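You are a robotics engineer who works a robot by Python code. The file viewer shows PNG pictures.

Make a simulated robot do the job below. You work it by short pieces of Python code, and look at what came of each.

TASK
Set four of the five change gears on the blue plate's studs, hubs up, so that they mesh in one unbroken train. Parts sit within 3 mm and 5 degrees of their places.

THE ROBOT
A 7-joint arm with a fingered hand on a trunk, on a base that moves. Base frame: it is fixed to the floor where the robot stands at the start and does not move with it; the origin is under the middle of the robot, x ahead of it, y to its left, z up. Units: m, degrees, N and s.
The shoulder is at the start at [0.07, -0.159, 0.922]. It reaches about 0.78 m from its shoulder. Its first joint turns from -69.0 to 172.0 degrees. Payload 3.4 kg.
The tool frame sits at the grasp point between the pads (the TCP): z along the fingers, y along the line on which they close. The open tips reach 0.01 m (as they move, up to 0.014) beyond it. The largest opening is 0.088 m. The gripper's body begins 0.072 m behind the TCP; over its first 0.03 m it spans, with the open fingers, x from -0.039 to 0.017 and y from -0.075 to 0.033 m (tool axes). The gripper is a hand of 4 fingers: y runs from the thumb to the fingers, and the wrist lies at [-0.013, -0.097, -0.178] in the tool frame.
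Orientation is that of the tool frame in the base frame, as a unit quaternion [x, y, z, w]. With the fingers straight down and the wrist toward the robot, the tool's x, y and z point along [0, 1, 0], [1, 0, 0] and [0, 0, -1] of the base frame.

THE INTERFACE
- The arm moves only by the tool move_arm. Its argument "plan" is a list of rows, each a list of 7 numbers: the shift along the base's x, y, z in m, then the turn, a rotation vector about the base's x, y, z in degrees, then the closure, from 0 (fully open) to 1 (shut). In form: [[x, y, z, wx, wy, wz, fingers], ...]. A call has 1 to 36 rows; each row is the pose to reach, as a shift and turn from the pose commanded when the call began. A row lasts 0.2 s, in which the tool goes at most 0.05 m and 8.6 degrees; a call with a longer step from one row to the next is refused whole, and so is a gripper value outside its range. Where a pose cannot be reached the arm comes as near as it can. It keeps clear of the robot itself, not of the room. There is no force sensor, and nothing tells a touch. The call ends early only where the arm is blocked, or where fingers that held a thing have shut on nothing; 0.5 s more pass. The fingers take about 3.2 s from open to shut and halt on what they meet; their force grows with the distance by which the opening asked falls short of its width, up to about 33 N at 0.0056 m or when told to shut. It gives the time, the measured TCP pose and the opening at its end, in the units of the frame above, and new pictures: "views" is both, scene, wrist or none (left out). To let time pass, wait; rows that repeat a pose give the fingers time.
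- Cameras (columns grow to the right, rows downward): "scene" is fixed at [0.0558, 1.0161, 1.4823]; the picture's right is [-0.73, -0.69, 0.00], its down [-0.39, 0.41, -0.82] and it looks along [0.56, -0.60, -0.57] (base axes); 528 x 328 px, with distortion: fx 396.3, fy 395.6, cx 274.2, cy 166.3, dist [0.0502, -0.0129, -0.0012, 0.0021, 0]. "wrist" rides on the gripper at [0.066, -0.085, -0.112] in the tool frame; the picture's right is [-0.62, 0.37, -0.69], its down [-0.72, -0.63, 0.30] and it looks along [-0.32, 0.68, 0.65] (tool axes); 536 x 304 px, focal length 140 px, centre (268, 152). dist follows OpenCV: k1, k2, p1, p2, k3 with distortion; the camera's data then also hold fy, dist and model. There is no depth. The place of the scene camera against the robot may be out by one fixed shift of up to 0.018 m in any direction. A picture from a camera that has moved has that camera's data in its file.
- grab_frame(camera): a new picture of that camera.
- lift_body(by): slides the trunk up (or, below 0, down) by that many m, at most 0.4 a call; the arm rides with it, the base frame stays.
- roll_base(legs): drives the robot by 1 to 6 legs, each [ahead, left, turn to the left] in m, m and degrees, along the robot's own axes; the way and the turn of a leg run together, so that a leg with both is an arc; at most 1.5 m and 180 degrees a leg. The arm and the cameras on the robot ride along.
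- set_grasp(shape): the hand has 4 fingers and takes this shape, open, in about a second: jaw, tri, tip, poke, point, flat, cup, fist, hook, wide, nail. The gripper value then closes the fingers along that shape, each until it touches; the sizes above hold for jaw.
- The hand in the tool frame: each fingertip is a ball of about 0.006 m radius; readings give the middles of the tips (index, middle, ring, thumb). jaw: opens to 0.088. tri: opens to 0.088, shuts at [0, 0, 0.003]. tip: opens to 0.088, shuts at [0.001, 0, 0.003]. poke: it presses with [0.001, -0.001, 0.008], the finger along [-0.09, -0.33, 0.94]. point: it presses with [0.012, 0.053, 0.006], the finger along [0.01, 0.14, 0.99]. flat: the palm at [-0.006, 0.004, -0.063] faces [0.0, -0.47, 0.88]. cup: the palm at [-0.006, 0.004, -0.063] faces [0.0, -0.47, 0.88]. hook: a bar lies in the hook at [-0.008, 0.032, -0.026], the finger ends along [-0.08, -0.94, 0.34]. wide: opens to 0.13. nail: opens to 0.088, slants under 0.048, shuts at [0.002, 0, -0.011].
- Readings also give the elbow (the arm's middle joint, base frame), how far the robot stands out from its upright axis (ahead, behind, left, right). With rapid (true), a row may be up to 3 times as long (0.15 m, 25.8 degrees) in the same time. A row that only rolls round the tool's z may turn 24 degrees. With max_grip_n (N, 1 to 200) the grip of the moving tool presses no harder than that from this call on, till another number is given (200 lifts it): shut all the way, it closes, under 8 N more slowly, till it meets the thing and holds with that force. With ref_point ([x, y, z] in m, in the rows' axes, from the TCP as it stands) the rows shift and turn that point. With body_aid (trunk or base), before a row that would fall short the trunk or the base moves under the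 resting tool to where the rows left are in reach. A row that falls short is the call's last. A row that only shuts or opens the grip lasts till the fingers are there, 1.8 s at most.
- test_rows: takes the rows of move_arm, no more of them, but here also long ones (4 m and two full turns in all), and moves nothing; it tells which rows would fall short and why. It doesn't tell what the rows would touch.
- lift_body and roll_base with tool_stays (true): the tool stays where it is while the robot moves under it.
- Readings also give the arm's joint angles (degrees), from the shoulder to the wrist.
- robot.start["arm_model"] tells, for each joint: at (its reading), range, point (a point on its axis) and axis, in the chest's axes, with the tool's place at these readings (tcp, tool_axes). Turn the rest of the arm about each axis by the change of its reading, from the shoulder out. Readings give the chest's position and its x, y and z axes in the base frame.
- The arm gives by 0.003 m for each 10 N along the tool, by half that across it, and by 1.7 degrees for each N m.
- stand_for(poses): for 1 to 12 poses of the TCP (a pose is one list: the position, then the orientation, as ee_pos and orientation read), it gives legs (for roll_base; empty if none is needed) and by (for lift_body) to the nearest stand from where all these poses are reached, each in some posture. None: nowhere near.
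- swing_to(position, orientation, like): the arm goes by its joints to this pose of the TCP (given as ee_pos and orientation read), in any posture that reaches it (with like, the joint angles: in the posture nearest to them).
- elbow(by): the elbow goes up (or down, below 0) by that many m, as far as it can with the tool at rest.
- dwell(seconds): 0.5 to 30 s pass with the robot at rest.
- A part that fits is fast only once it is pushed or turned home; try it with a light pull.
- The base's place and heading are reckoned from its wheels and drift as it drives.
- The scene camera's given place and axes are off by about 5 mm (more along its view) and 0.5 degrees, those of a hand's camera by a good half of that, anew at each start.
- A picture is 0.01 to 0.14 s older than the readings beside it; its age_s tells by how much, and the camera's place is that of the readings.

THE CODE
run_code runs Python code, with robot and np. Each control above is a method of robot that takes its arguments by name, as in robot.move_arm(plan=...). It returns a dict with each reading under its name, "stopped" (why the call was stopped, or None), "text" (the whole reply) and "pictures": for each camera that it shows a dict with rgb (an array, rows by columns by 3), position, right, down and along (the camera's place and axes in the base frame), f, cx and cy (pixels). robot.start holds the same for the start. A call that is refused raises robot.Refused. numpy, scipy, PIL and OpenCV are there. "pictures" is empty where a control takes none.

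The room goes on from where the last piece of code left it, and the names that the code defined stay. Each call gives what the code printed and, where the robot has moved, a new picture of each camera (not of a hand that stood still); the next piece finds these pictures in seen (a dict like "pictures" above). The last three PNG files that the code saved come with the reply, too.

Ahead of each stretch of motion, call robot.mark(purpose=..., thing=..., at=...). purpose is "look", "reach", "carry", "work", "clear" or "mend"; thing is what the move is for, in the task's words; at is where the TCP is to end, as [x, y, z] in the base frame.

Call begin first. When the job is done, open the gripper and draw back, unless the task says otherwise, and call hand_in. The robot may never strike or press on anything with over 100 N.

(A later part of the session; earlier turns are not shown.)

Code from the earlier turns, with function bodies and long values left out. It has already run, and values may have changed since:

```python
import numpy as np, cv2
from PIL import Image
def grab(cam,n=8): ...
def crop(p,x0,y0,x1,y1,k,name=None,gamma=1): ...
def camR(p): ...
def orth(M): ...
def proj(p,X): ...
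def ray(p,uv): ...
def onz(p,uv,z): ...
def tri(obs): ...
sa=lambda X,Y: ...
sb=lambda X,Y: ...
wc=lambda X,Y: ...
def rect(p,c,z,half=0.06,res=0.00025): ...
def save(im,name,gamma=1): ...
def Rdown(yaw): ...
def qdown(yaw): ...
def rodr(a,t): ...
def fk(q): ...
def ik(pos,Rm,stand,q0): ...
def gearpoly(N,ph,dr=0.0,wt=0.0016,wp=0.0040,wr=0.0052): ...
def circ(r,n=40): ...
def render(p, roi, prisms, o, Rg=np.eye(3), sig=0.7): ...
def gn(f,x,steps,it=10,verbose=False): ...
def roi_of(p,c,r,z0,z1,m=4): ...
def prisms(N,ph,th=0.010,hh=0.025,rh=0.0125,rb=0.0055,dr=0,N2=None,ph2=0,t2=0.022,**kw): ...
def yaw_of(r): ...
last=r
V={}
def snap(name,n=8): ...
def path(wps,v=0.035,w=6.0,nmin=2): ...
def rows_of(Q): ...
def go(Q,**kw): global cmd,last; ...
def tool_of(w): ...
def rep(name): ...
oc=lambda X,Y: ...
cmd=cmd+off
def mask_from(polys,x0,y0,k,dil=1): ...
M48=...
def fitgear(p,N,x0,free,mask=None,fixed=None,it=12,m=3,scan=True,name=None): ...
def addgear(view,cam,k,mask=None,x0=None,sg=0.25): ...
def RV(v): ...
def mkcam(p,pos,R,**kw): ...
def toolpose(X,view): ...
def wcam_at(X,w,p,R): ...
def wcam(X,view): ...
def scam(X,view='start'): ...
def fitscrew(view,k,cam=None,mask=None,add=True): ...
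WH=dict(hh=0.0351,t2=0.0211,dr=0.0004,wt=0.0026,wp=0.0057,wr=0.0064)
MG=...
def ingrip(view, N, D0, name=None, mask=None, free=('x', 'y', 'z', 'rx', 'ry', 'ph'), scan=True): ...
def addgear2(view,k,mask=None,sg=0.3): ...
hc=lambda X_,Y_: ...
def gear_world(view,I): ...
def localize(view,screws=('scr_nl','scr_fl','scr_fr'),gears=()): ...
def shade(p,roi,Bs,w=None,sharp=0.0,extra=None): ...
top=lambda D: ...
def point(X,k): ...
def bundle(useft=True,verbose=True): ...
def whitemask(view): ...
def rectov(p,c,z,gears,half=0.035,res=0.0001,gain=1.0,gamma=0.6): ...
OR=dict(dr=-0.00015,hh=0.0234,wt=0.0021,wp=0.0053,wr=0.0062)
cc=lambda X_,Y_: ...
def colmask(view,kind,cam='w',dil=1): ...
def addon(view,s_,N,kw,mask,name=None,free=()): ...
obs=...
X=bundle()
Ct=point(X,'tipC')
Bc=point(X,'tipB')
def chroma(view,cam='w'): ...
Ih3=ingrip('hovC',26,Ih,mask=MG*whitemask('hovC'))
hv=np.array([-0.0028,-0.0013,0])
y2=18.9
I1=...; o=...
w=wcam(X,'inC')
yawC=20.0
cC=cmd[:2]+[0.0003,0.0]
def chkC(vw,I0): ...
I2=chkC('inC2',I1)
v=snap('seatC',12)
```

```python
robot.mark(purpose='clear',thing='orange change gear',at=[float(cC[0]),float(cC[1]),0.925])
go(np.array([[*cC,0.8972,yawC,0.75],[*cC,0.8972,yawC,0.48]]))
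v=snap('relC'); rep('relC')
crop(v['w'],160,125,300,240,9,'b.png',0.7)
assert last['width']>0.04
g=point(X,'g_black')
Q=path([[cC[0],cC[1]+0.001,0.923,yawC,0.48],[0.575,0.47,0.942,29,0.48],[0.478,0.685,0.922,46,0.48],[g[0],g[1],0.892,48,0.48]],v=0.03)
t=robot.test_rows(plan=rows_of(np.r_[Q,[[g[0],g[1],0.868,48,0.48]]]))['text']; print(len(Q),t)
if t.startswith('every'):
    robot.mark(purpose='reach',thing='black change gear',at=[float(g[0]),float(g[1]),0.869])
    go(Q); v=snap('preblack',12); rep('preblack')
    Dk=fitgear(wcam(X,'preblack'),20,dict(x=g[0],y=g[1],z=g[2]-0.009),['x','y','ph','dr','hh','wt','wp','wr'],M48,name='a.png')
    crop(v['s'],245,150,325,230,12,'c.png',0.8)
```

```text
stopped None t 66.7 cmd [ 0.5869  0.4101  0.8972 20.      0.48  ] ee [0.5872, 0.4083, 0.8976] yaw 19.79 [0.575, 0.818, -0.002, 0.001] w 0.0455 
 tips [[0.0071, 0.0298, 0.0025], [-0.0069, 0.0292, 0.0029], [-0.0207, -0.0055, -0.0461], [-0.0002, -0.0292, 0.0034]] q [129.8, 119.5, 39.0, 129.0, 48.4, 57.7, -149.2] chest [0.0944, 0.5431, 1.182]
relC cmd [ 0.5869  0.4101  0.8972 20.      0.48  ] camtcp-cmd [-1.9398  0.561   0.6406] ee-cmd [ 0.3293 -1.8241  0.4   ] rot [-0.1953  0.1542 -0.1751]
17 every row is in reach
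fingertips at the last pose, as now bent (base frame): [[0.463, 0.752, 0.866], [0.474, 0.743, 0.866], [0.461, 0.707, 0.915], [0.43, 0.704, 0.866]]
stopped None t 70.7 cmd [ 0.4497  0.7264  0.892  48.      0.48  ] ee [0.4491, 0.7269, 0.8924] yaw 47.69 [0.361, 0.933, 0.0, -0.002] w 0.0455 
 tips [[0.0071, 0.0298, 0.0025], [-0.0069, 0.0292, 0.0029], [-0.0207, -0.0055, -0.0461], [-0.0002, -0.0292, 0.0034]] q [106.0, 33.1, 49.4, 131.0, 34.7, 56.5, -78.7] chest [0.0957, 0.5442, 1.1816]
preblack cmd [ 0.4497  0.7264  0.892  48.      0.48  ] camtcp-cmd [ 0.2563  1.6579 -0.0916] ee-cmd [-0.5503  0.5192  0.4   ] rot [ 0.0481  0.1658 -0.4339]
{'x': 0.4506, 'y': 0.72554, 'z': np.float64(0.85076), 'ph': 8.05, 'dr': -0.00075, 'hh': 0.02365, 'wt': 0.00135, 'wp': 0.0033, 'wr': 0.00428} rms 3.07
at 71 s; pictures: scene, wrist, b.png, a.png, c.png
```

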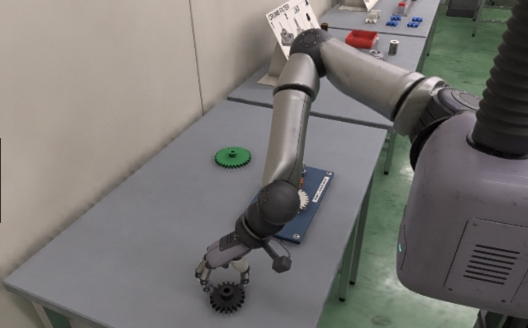

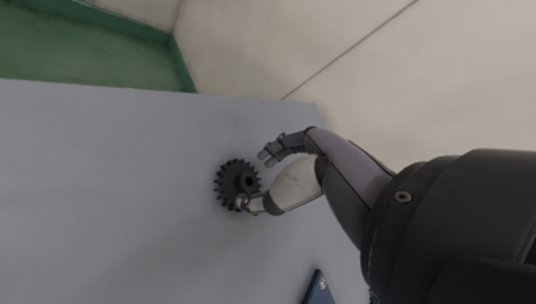

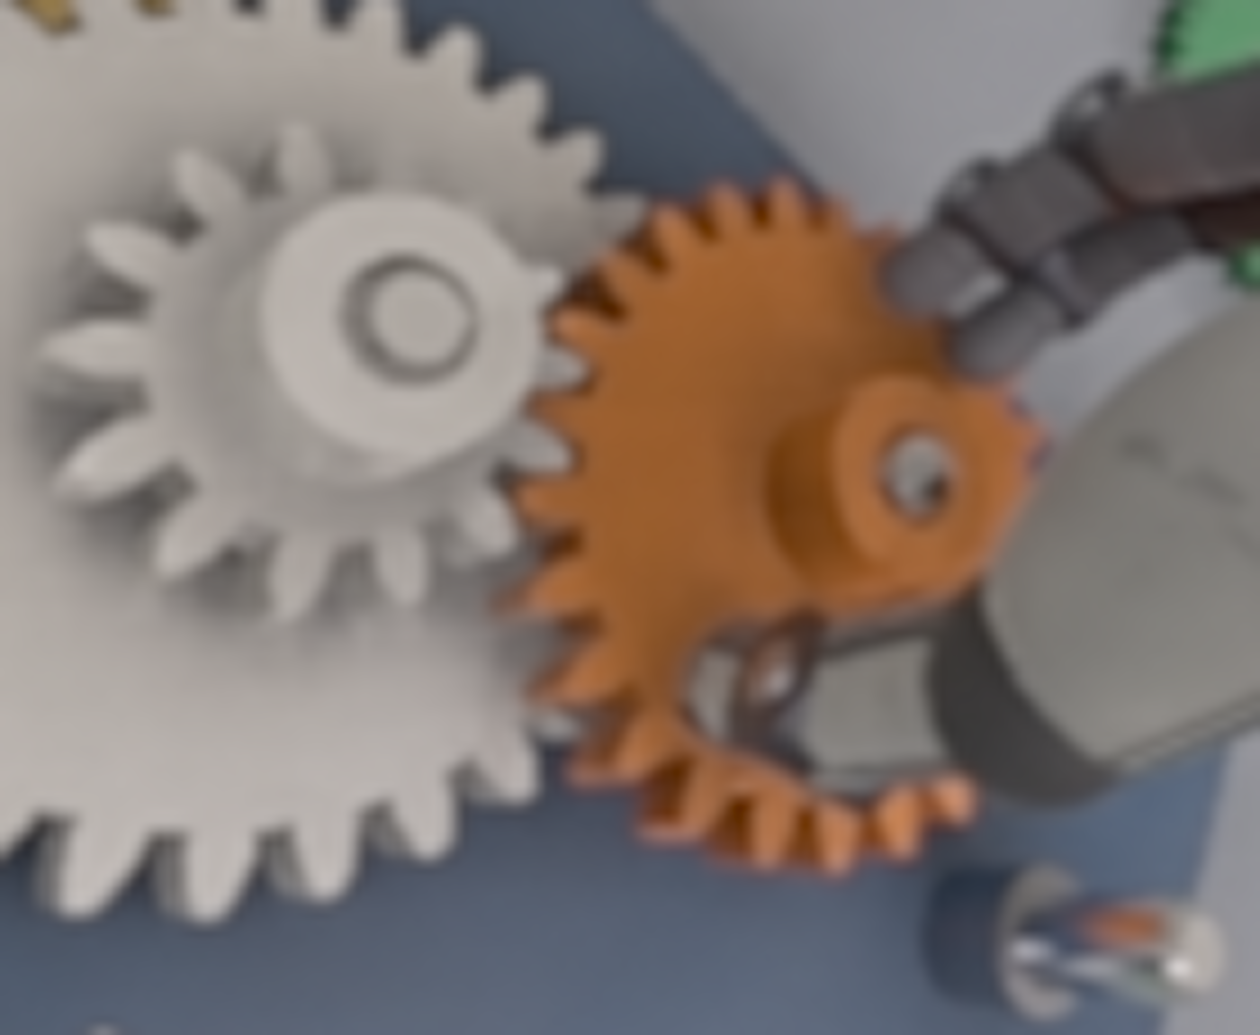

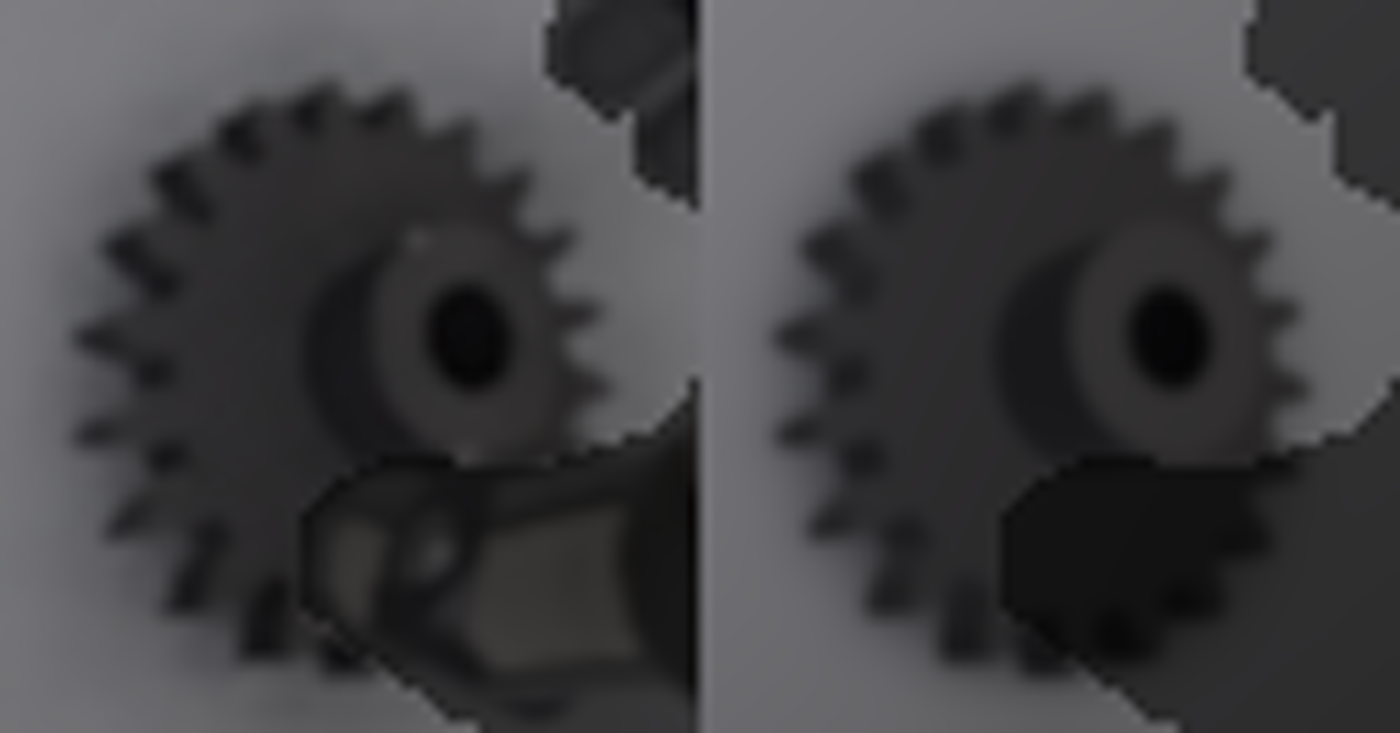

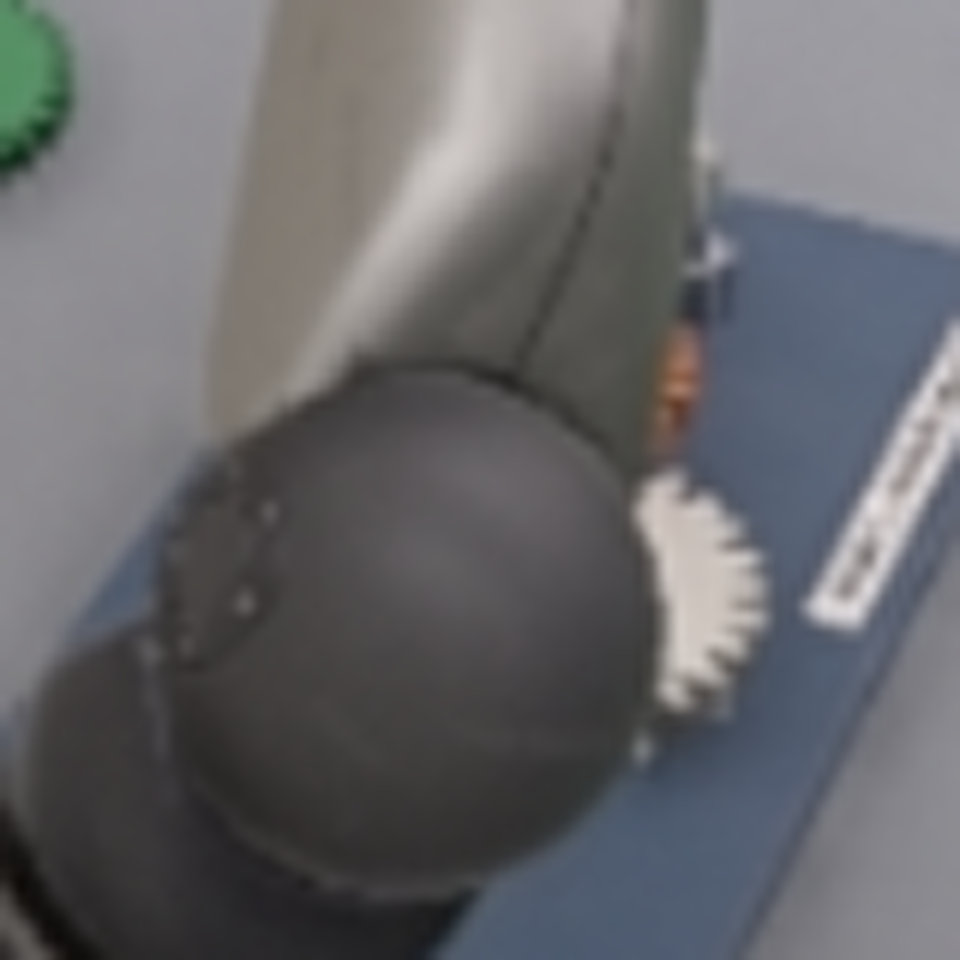

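```python
BK=dict(dr=-0.0006,hh=0.0236,wt=0.0014,wp=0.0036,wr=0.0046)
p,R=toolpose(X,'preblack'); HC=np.array([-0.0018,-0.0005,0])
tgt=np.array([Dk['x'],Dk['y'],0])-R@HC
c=np.r_[cmd[:2]+tgt[:2]-p[:2],0.8690]; print(c)
Q=path([[c[0],c[1],c[2]+0.010,48,0.5],[*c,48,0.56]],v=0.008)
go(np.r_[Q,[[*c,48,1.0],[*c,48,1.0]]],max_grip_n=15); v=snap('gripblack',12); rep('gripblack')
Ig=ingrip('gripblack',20,dict(x=-0.001,y=-0.002,z=-0.0185,**BK),'a.png')
Dt=point(X,'tipD'); yawD=(9.1-Ig['ph']-2)%18+2; print(yawD)
assert 0.012<last['width']<0.025 and abs(Ig['rx'])<4 and abs(Ig['ry'])<4
cD=Dt[:2]-(Rdown(yawD)@np.array([Ig['y'],Ig['x'],0]))[:2]+[0.0009,0.0]
Q=path([[cmd[0]+0.002,cmd[1]-0.002,0.895,48,1],[0.485,0.675,0.935,45,1],[0.565,0.52,0.952,31,1],[0.587,0.39,0.95,yawD+4,1],[*cD,0.928,yawD,1]],v=0.03,w=5)
t=robot.test_rows(plan=rows_of(np.r_[Q,[[*cD,0.894,yawD+4,1]]]))['text']; print(len(Q),t)
if t.startswith('every'):
    robot.mark(purpose='carry',thing='black change gear to its stud',at=[float(cD[0]),float(cD[1]),0.897])
    go(Q); v=snap('hovD',16); rep('hovD')
    Ih=ingrip('hovD',20,Ig,'a.png',mask=MG*colmask('hovD','o'))
    crop(v['w'],90,50,330,290,5,'b.png',0.6)
    crop(v['s'],260,130,340,210,12,'c.png',0.7)
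```

```text
[0.4494 0.7255 0.869 ]
stopped None t 74.5 cmd [ 0.4494  0.7255  0.869  48.      1.    ] ee [0.4504, 0.726, 0.87] yaw 47.69 [0.361, 0.933, 0.0, -0.002] w 0.0182 
 tips [[0.0067, 0.0151, 0.0021], [-0.008, 0.015, 0.002], [-0.0212, -0.0043, -0.054], [0.0012, -0.0124, 0.0028]] q [102.4, 32.2, 48.0, 129.1, 30.0, 56.4, -76.6] chest [0.0957, 0.5443, 1.1817]
gripblack cmd [ 0.4494  0.7255  0.869  48.      1.    ] camtcp-cmd [-1.0506  2.0634  0.7676] ee-cmd [1.0463 0.533  1.    ] rot [ 0.0785  0.1392 -0.2543]
{'x': 0.00093, 'y': -0.00069, 'z': -0.01954, 'rx': 0.02, 'ry': -0.91, 'ph': 11.3} rms 3.41
15.796394703734578
20 every row is in reach
fingertips at the last pose, as now bent (base frame): [[0.6, 0.349, 0.893], [0.605, 0.335, 0.892], [0.592, 0.316, 0.949], [0.576, 0.334, 0.893]]
stopped None t 79.7 cmd [ 0.5886  0.338   0.928  15.7964  1.    ] ee [0.589, 0.3363, 0.9299] yaw 15.53 [0.605, 0.796, 0.0, 0.0] w 0.0192 
 tips [[0.0067, 0.0151, 0.0021], [-0.008, 0.015, 0.002], [-0.0215, -0.0036, -0.0544], [0.0004, -0.0146, 0.0024]] q [126.9, 129.2, 54.2, 126.2, 58.7, 63.0, -163.5] chest [0.0941, 0.5443, 1.1832]
hovD cmd [ 0.5886  0.338   0.928  15.7964  1.    ] camtcp-cmd [ 0.1108 -1.6797  1.5457] ee-cmd [ 0.3848 -1.6939  1.9   ] rot [ 0.0293 -0.0384 -0.352 ]
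{'x': -0.00053, 'y': -0.00011, 'z': -0.01834, 'rx': 0.53, 'ry': 0.86, 'ph': 12.72} rms 5.7
at 80 s; pictures: scene, wrist, a.png, b.png, c.png
```

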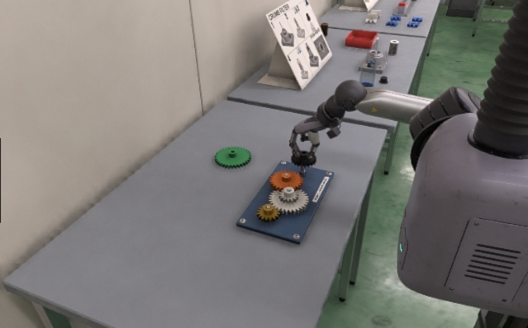

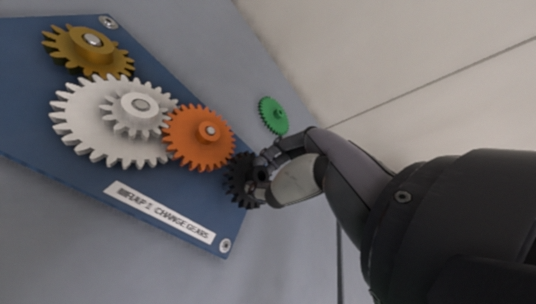

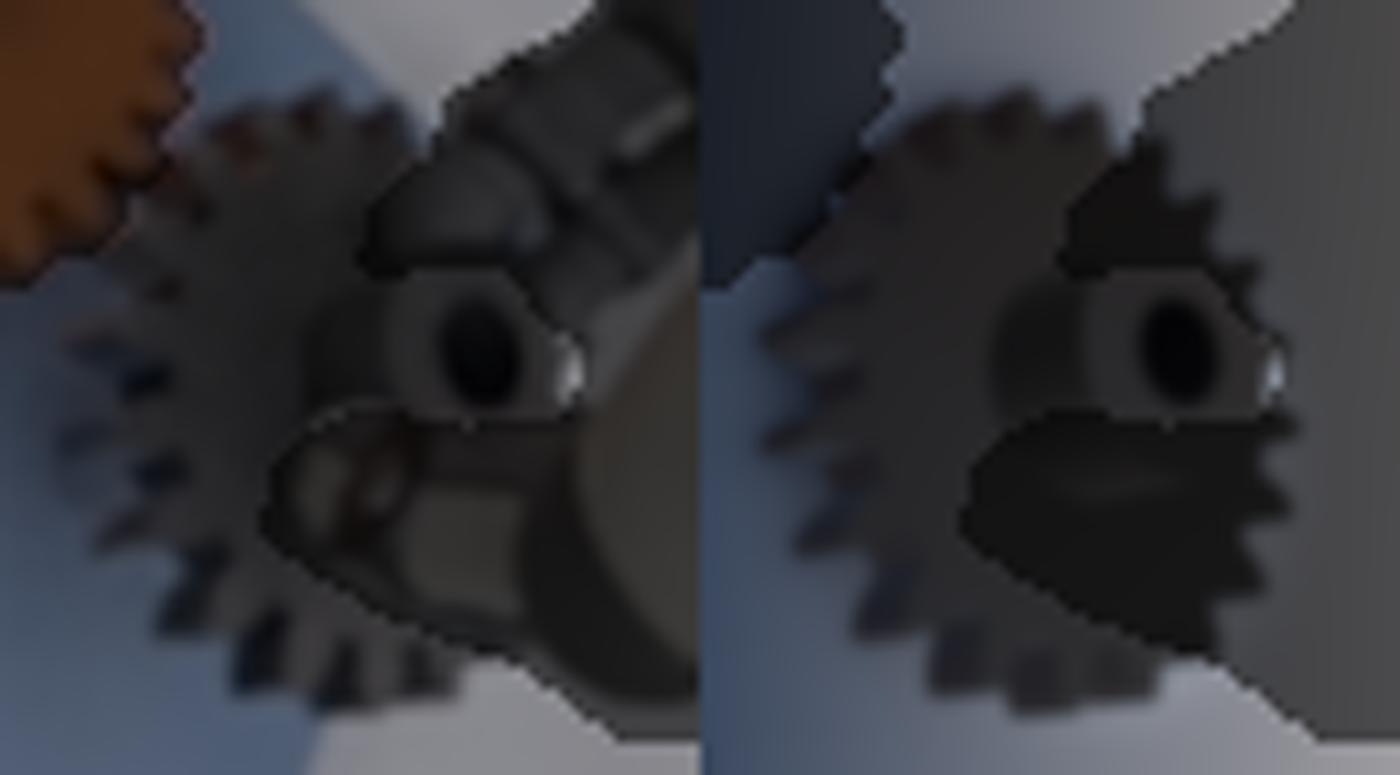

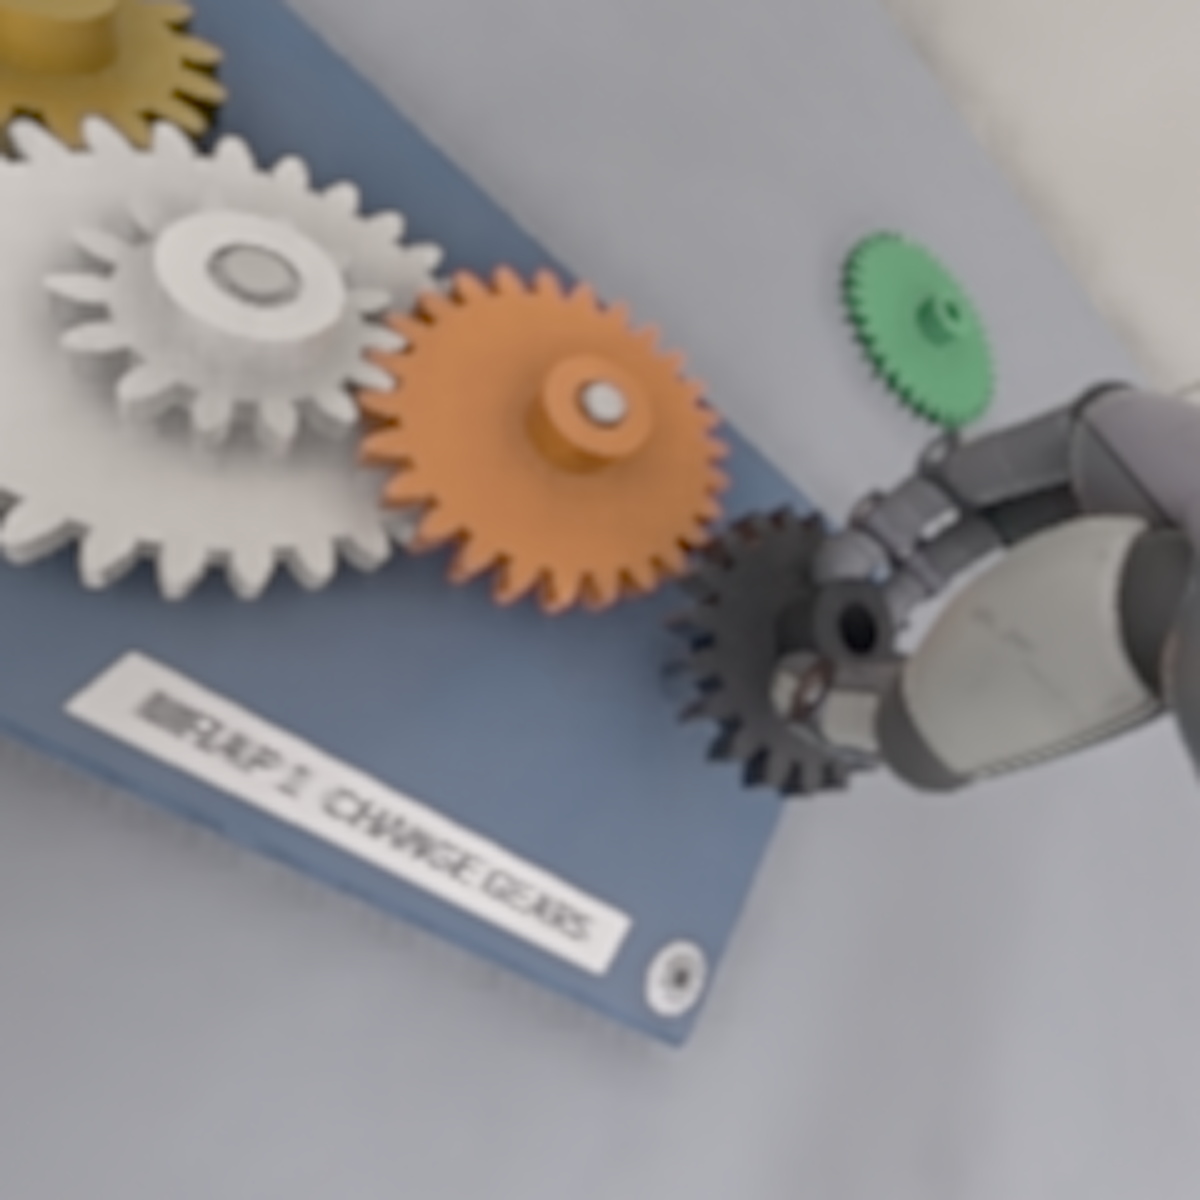

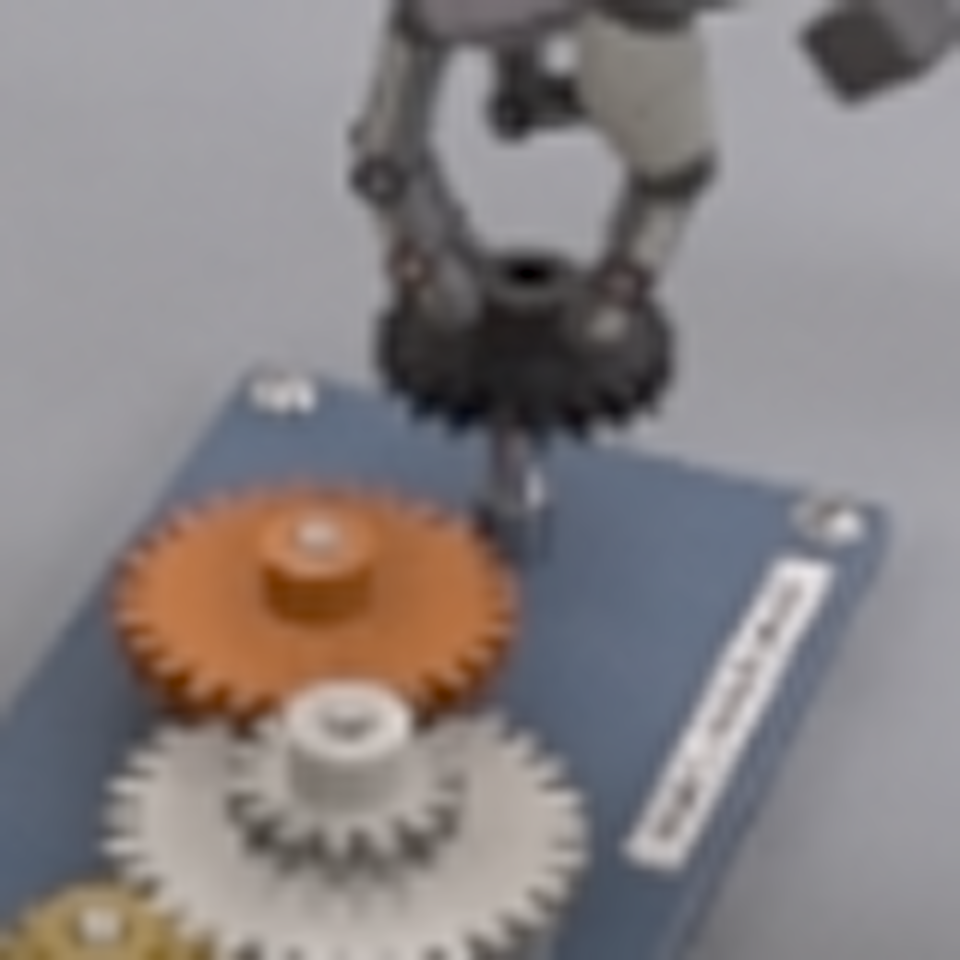

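```python
dc=lambda X_,Y_:(90+X_/5,50+Y_/5)
Mk=mask_from([[(655,620),(690,555),(740,505),(840,500),(840,800),(655,800)]],90,50,5)
DW=addon('hovD','B',30,WH,colmask('hovD','o')); DO=addon('hovD','C',26,OR,Mk*whitemask('hovD'),'b.png',free=('hh',))
obs+=[('hovD','w','tipB',dc(255,270),0.3),('hovD','w','tipC',dc(605,400),0.3)]
localize('hovD',screws=('scr_fl','scr_nr'),gears=('green',))
obs+=[('seatC','w','tipD',(160+1205/9,125+950/9),0.35),('seatC','w','baseD',(160+1052/9,125+943/9),0.35)]
X=bundle()
Dt=point(X,'tipD');Ct=point(X,'tipC');Bc=point(X,'tipB')
DO=addon('hovD','C',26,OR,Mk*whitemask('hovD'))
MG2=MG.copy(); MG2[170:186,268:280]=0
for fr_,z0 in [(('x','y','z','rx','ry','ph'),-0.019),(('x','y','ph'),-0.0192),(('x','y','rx','ry','ph'),-0.0192)]:
    Ih=ingrip('hovD',20,dict(x=0,y=0,z=z0,**BK),mask=MG2*colmask('hovD','o'),free=fr_)
    o,Rg,yw=gear_world('hovD',Ih); print('  offset',(o-Dt)*1000,'axis',Rg[:,2],'phase',(Ih['ph']+yw)%18)
print('scene bore',(onz(scam(X),(260+529/12,130+273/12),o[2]+0.0236)-Dt)*1000)
MS=np.ones((328,528)); MS[130:158,290:301]=0; MS[130:160,307:316]=0; MS[166:180,298:308]=0
Ds=fitgear(scam(X,'hovD'),20,dict(x=o[0],y=o[1],z=o[2],sig=0.4,**BK),['x','y','ph','dr'],MS,name='c.png',m=1)
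print((np.array([Ds['x'],Ds['y']])-Dt[:2])*1000)
al=np.degrees(np.arctan2(Dt[1]-DO['y'],Dt[0]-DO['x'])); uO=((DO['ph']-al)/(360/26))%1; phK=(al+180+(0.5-uO)*18)%18; print('target phase',phK)
```

```text
{'x': 0.54232, 'y': 0.44738, 'z': np.float64(0.8664), 'ph': 4.51, 'dr': 0.00099, 'ph2': 23.5} rms 13.69
{'x': 0.5868, 'y': 0.40621, 'z': np.float64(0.8784), 'ph': 11.66, 'dr': 0.00073, 'hh': 0.02293} rms 6.68
hovD scr_fl [ 0.6547 -0.5525] 0.007733850593454267 10.0
hovD scr_nr [ 0.6539 -1.5015] 0.007399769528959513 6.6
hovD green {'x': 0.80059, 'y': 0.39675, 'z': np.float64(0.85076), 'ph': 4.6} rms 11.21
loc hovD [-0.3645  0.9411 -0.848   0.0393 -0.002   0.0223] res [ 0.2  0.1 -1.  -1.4  2.2  1.5 -1.7  0.7 -0.1 -1.  -0.3 -0.  -0.  -0.4]
  res over w tipD [0.6    0.0048]
  res hovC w baseD [0.6646 0.173 ]
cost 47.21085034380379 231
mount [-5.51  1.19 -2.6  -0.17  0.21 -0.05]
scene [ 4.14 -3.89  1.94  0.11  0.01 -0.1 ]
drift [ 0.12 -1.17 -0.41]
wi [-0.22 -0.09]
ftz [0.59]
z [859.93 862.64 866.15 877.58 891.9  903.36 875.51]
g_black [449.31 726.34]
g_brass [763.8  693.25]
g_orange [863.01 601.44]
g_green [798.96 398.01]
g_white [691.65 210.99]
A [543.14 517.41]
B [541.45 448.02]
C [586.02 407.28]
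D [588.76 337.61]
scr_fl [576.06 568.76]
scr_fr [666.14 328.71]
scr_nr [543.63 281.8 ]
scr_nl [453.51 521.89]
[np.float64(69.41), np.float64(60.38), np.float64(69.73)]
{'x': 0.58589, 'y': 0.40689, 'z': np.float64(0.87851), 'ph': 11.65, 'dr': 0.00068} rms 6.76
{'x': -0.00055, 'y': -6e-05, 'z': -0.018, 'rx': 0.0, 'ry': -0.03, 'ph': 12.8} rms 5.72
  offset [-0.9246 -0.7132  7.7145] axis [-0.001 -0.001  1.   ] phase 10.252379624177625
{'x': -1e-05, 'y': -0.00063, 'z': -0.0192, 'ph': 12.83} rms 5.76
  offset [-0.2511 -1.1192  6.5152] axis [-0.0006 -0.0008  1.    ] phase 10.287886343794803
{'x': -1e-05, 'y': -0.00063, 'z': -0.0192, 'rx': 0.0, 'ry': 0.0, 'ph': 12.83} rms 5.76
  offset [-0.2511 -1.1192  6.5152] axis [-0.0006 -0.0008  1.    ] phase 10.287883183940544
scene bore [ 0.5851 -1.4286 30.1152]
{'x': 0.58903, 'y': 0.33674, 'z': np.float64(0.90987), 'ph': 10.78, 'dr': -0.0007} rms 8.12
[ 0.2635 -0.8684]
target phase 8.319626699124967
at 80 s; pictures: b.png, c.png
```

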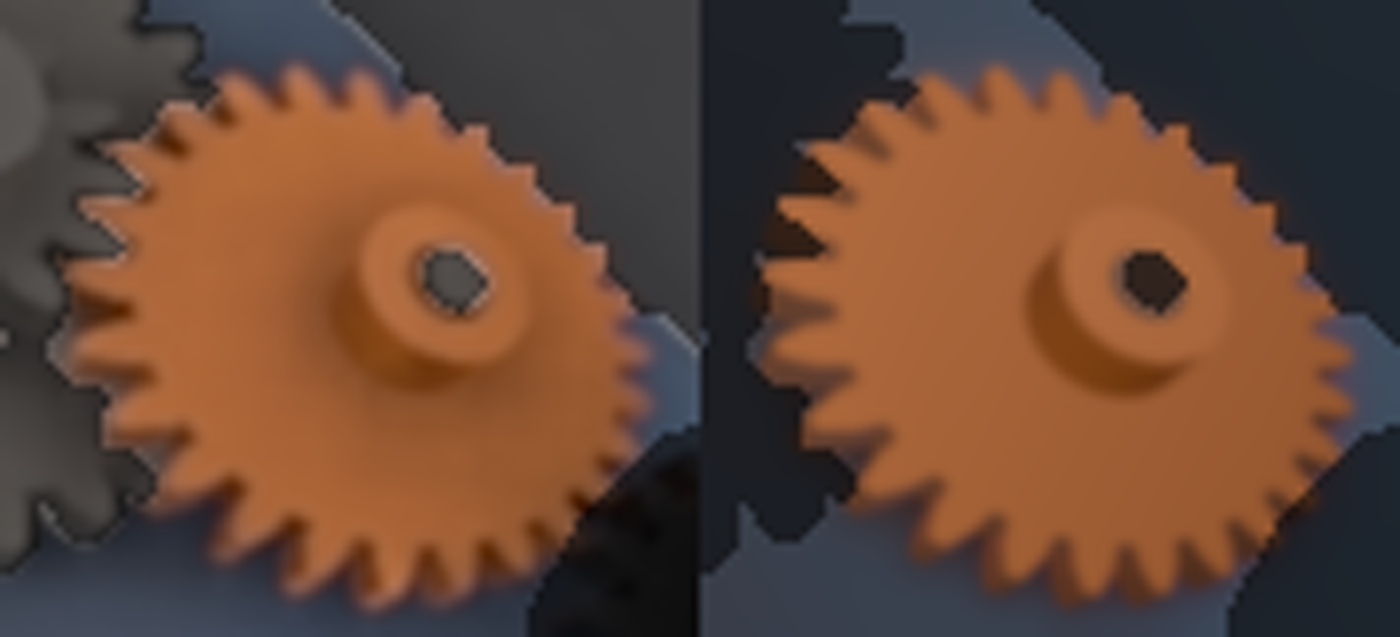

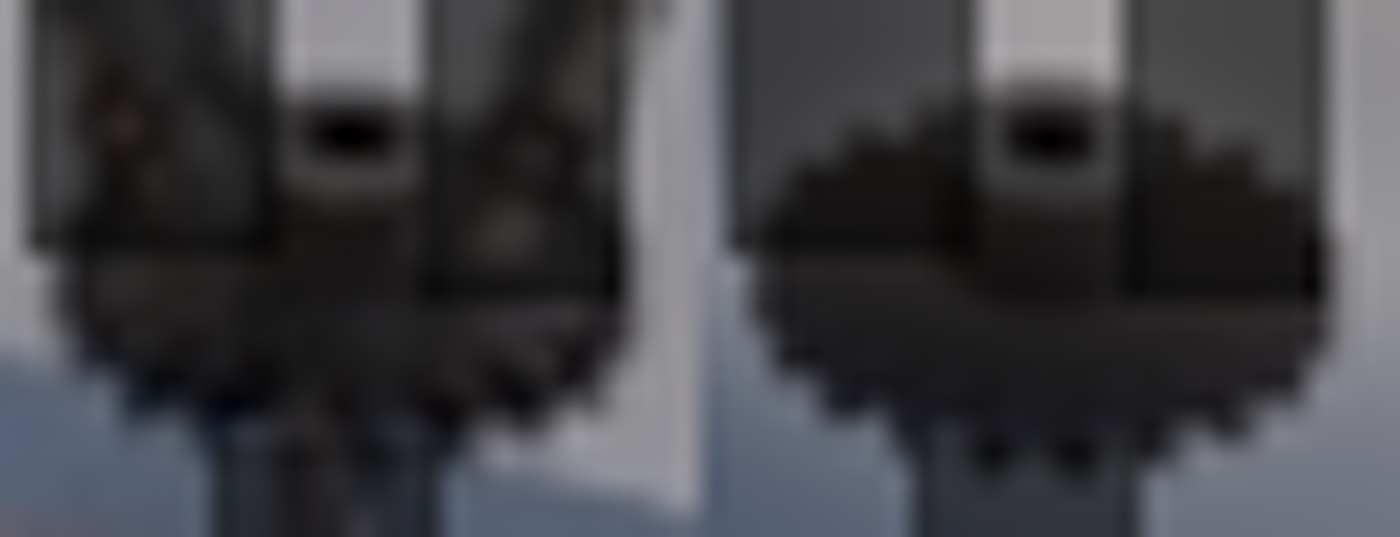

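```python
cD=cmd[:2]+[0.0,0.0011]; yawD=cmd[3]-2.0
go(path([[*cD,0.9235,yawD,1],[*cD,0.9086,yawD,1]],v=0.005,w=2.5)); v=snap('inD',16); rep('inD')
def chkD(vw):
    global DO,o,Rg
    addon(vw,'B',30,WH,colmask(vw,'o')); addon(vw,'C',26,OR,Mk*whitemask(vw)); localize(vw,screws=('scr_fl','scr_nr'))
    DO=addon(vw,'C',26,OR,Mk*whitemask(vw))
    for fr_ in [('x','y','z','rx','ry','ph'),('x','y','ph')]:
        I1=ingrip(vw,20,dict(x=0,y=-0.0005,z=-0.0192,**BK),'a.png',mask=MG2*colmask(vw,'o'),free=fr_)
        o,Rg,yw=gear_world(vw,I1); print('  z',o[2],'offset',(o-Dt)*1000,'axis',Rg[:,2],'phase',(I1['ph']+yw)%18)
    al=np.degrees(np.arctan2(o[1]-DO['y'],o[0]-DO['x'])); uO=((DO['ph']-al)/(360/26))%1; print('target phase',(al+180+(0.5-uO)*18)%18,'tcp',toolpose(X,vw)[0])
    crop(V[vw]['w'],170,95,300,225,9,'b.png',0.55); crop(V[vw]['s'],260,130,340,210,12,'c.png',0.7)
chkD('inD')
```

```text
stopped None t 81.4 cmd [ 0.5886  0.3391  0.9086 13.7964  1.    ] ee [0.5887, 0.3369, 0.9093] yaw 13.65 [0.618, 0.786, 0.001, -0.001] w 0.0188 
 tips [[0.0067, 0.0151, 0.0021], [-0.008, 0.015, 0.002], [-0.0215, -0.0036, -0.0544], [0.0004, -0.0146, 0.0024]] q [123.1, 127.6, 51.7, 125.5, 55.3, 57.7, -158.7] chest [0.0941, 0.5442, 1.1837]
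inD cmd [ 0.5886  0.3391  0.9086 13.7964  1.    ] camtcp-cmd [-1.5111  0.517  -0.5376] ee-cmd [ 0.0848 -2.1939  0.7   ] rot [ 0.1766 -0.0576 -0.0303]
{'x': 0.54017, 'y': 0.44868, 'z': np.float64(0.86651), 'ph': 4.54, 'dr': 0.00043, 'ph2': 23.69} rms 14.53
{'x': 0.58399, 'y': 0.40796, 'z': np.float64(0.87851), 'ph': 11.64, 'dr': 0.00033} rms 6.84
inD scr_fl [-1.8047 -0.2619] 0.007770827406646223 11.9
inD scr_nr [-1.7714  1.9418] 0.00720631248931566 6.2
loc inD [ 1.1665 -1.0116  1.0571 -0.0122 -0.0065  0.0064] res [-0.9  0.7  0.2 -0.5  0.5 -0.2  1.2 -0.1]
{'x': 0.58582, 'y': 0.40716, 'z': np.float64(0.87851), 'ph': 11.63, 'dr': 0.00063} rms 6.77
{'x': -0.00062, 'y': -6e-05, 'z': -0.018, 'rx': 0.54, 'ry': 0.85, 'ph': 13.42} rms 5.28
  z 0.8911165162764522 offset [ -1.0623   0.8354 -12.2397] axis [ 0.0156 -0.0085  0.9998] phase 9.191079469897293
{'x': 9e-05, 'y': -0.00077, 'z': -0.0192, 'ph': 13.48} rms 5.31
  z 0.88991772477161 offset [ -0.2033   0.3257 -13.4385] axis [-0.0011 -0.0029  1.    ] phase 9.249828371889805
target phase 8.095722481909064 tcp [0.5883 0.3386 0.9091]
at 81 s; pictures: scene, wrist, a.png, b.png, c.png
```

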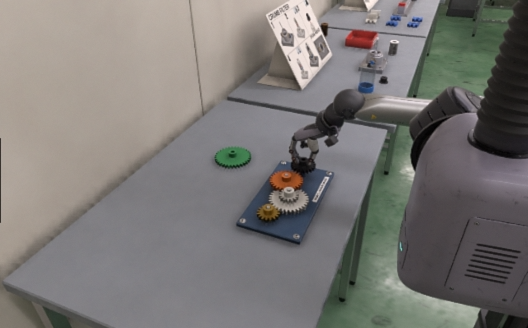

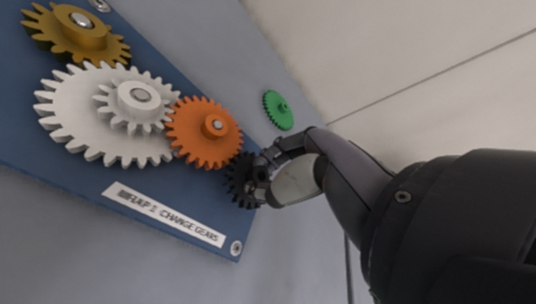

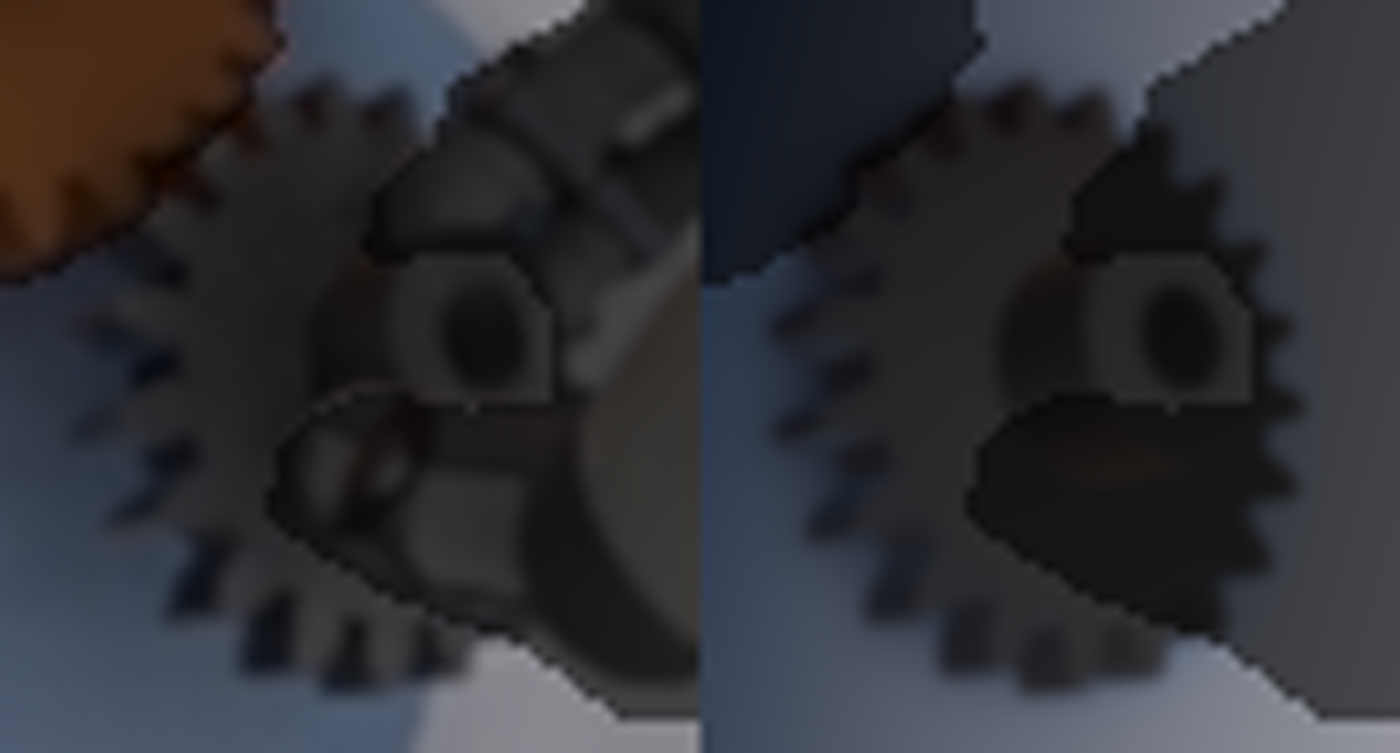

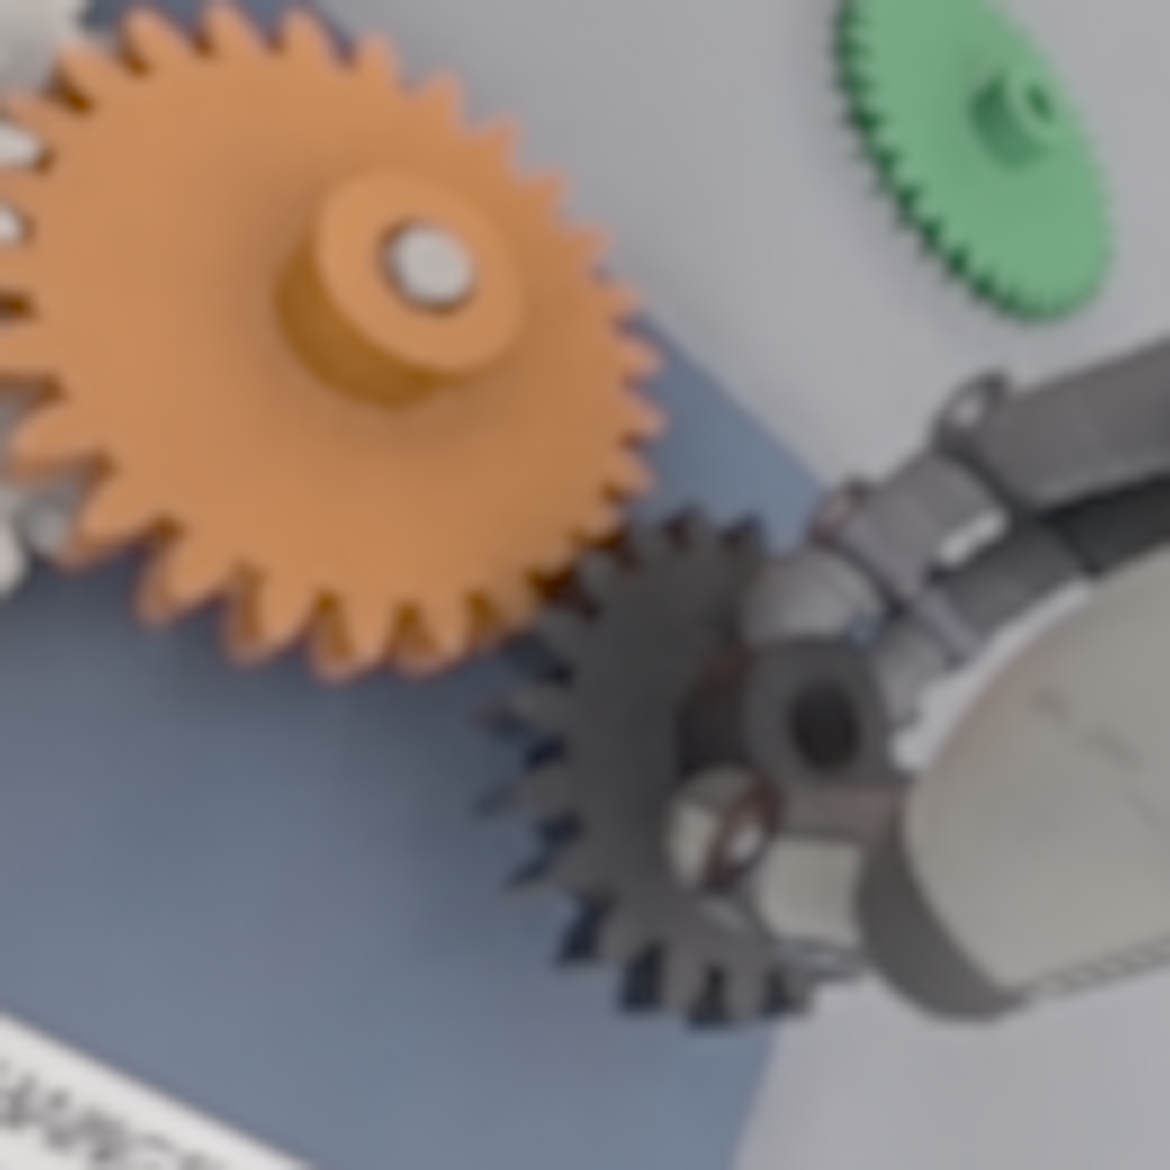

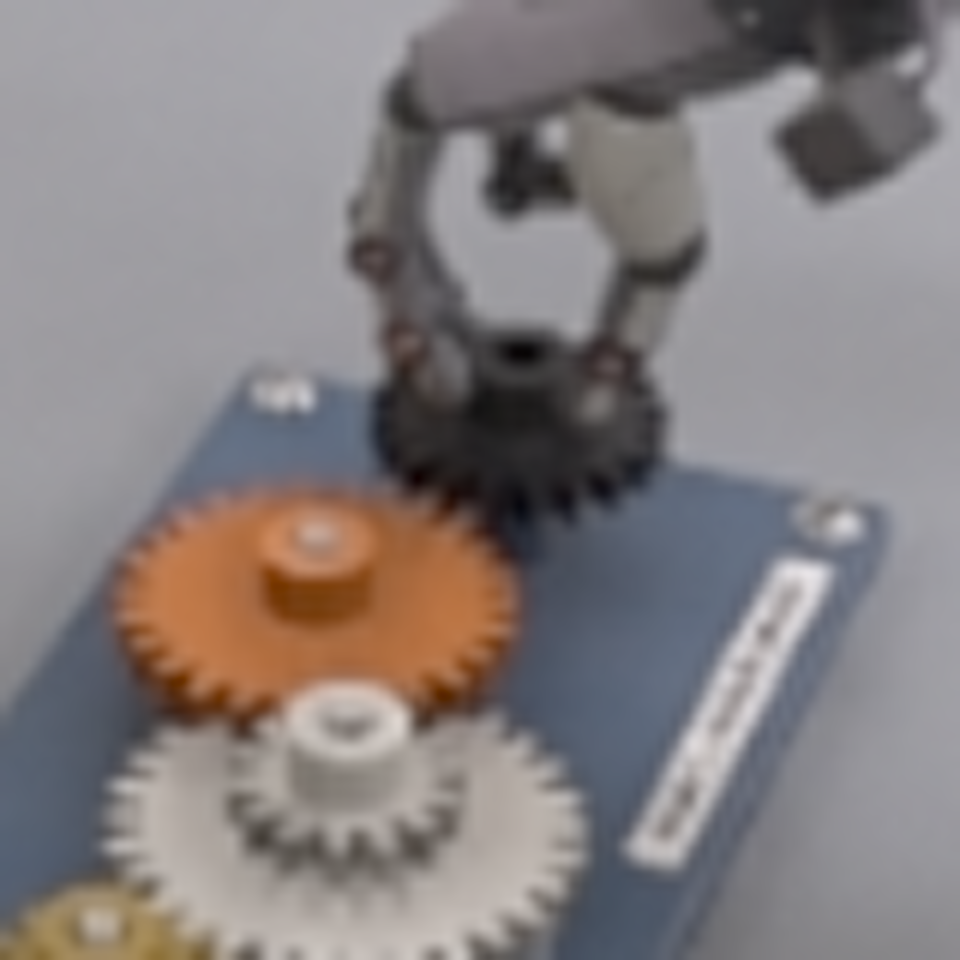

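```python
yawD=cmd[3]-1.4; cD=cmd[:2]+[0.0001,-0.0002]
go(np.r_[[[*cD,0.9078,yawD,1]],[[*cD,z,yawD,1] for z in (0.9055,0.9025,0.8995,0.897,0.8955)]]); v=snap('seatD',16); rep('seatD')
def chkD(vw):
    global DO,o,Rg
    addon(vw,'B',30,WH,colmask(vw,'o')); addon(vw,'C',26,OR,Mk*whitemask(vw)); localize(vw,screws=('scr_nr',))
    for fr_ in [('x','y','z','rx','ry','ph'),('x','y','ph')]:
        I1=ingrip(vw,20,dict(x=0,y=-0.0005,z=-0.0192,**BK),None,mask=MG2*colmask(vw,'o'),free=fr_)
        o,Rg,yw=gear_world(vw,I1); print('  z',o[2],'offset',(o-Dt)*1000,'axis',Rg[:,2],'phase',(I1['ph']+yw)%18)
    print('tcp',toolpose(X,vw)[0])
    crop(V[vw]['w'],170,95,300,225,9,'b.png',0.55); crop(V[vw]['s'],260,130,340,210,12,'c.png',0.7)
chkD('seatD')
```

```text
stopped None t 83.0 cmd [ 0.5887  0.3389  0.8955 12.3964  1.    ] ee [0.5887, 0.3378, 0.8975] yaw 12.18 [0.628, 0.778, 0.001, -0.002] w 0.0188 
 tips [[0.0063, 0.0152, 0.0026], [-0.0071, 0.0168, 0.0032], [-0.0215, -0.0036, -0.0544], [-0.0011, -0.014, 0.0024]] q [123.4, 127.5, 49.2, 125.0, 52.3, 56.2, -156.0] chest [0.0939, 0.5441, 1.1837]
seatD cmd [ 0.5887  0.3389  0.8955 12.3964  1.    ] camtcp-cmd [-0.3594  0.1304  0.0378] ee-cmd [-0.0152 -1.0939  2.    ] rot [ 0.1255 -0.1418 -0.1502]
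{'x': 0.54097, 'y': 0.44782, 'z': np.float64(0.86651), 'ph': 4.6, 'dr': 0.00019, 'ph2': 23.76} rms 15.81
{'x': 0.58457, 'y': 0.40746, 'z': np.float64(0.87851), 'ph': 10.64, 'dr': 7e-05} rms 6.99
seatD scr_nr [-0.82    1.8288] 0.006994362907871708 9.5
loc seatD [ 0.0886 -0.5385  1.6191 -0.0082  0.001   0.026 ] res [-0.6  0.3  0.6 -0.3  0.8 -0.1]
{'x': -0.00224, 'y': 0.00068, 'z': -0.01591, 'rx': 0.65, 'ry': 3.23, 'ph': 14.56} rms 5.21
  z 0.8812424350531175 offset [ -2.6154   1.0972 -22.1138] axis [ 0.0551 -0.0011  0.9985] phase 8.835721012348813
{'x': 0.00095, 'y': -0.00132, 'z': -0.0192, 'ph': 15.75} rms 5.76
  z 0.8779577102711336 offset [  0.937   -0.169  -25.3985] axis [-0.0025 -0.002   1.    ] phase 10.022108298959012
tcp [0.5884 0.3385 0.8972]
at 83 s; pictures: scene, wrist, b.png, c.png
```

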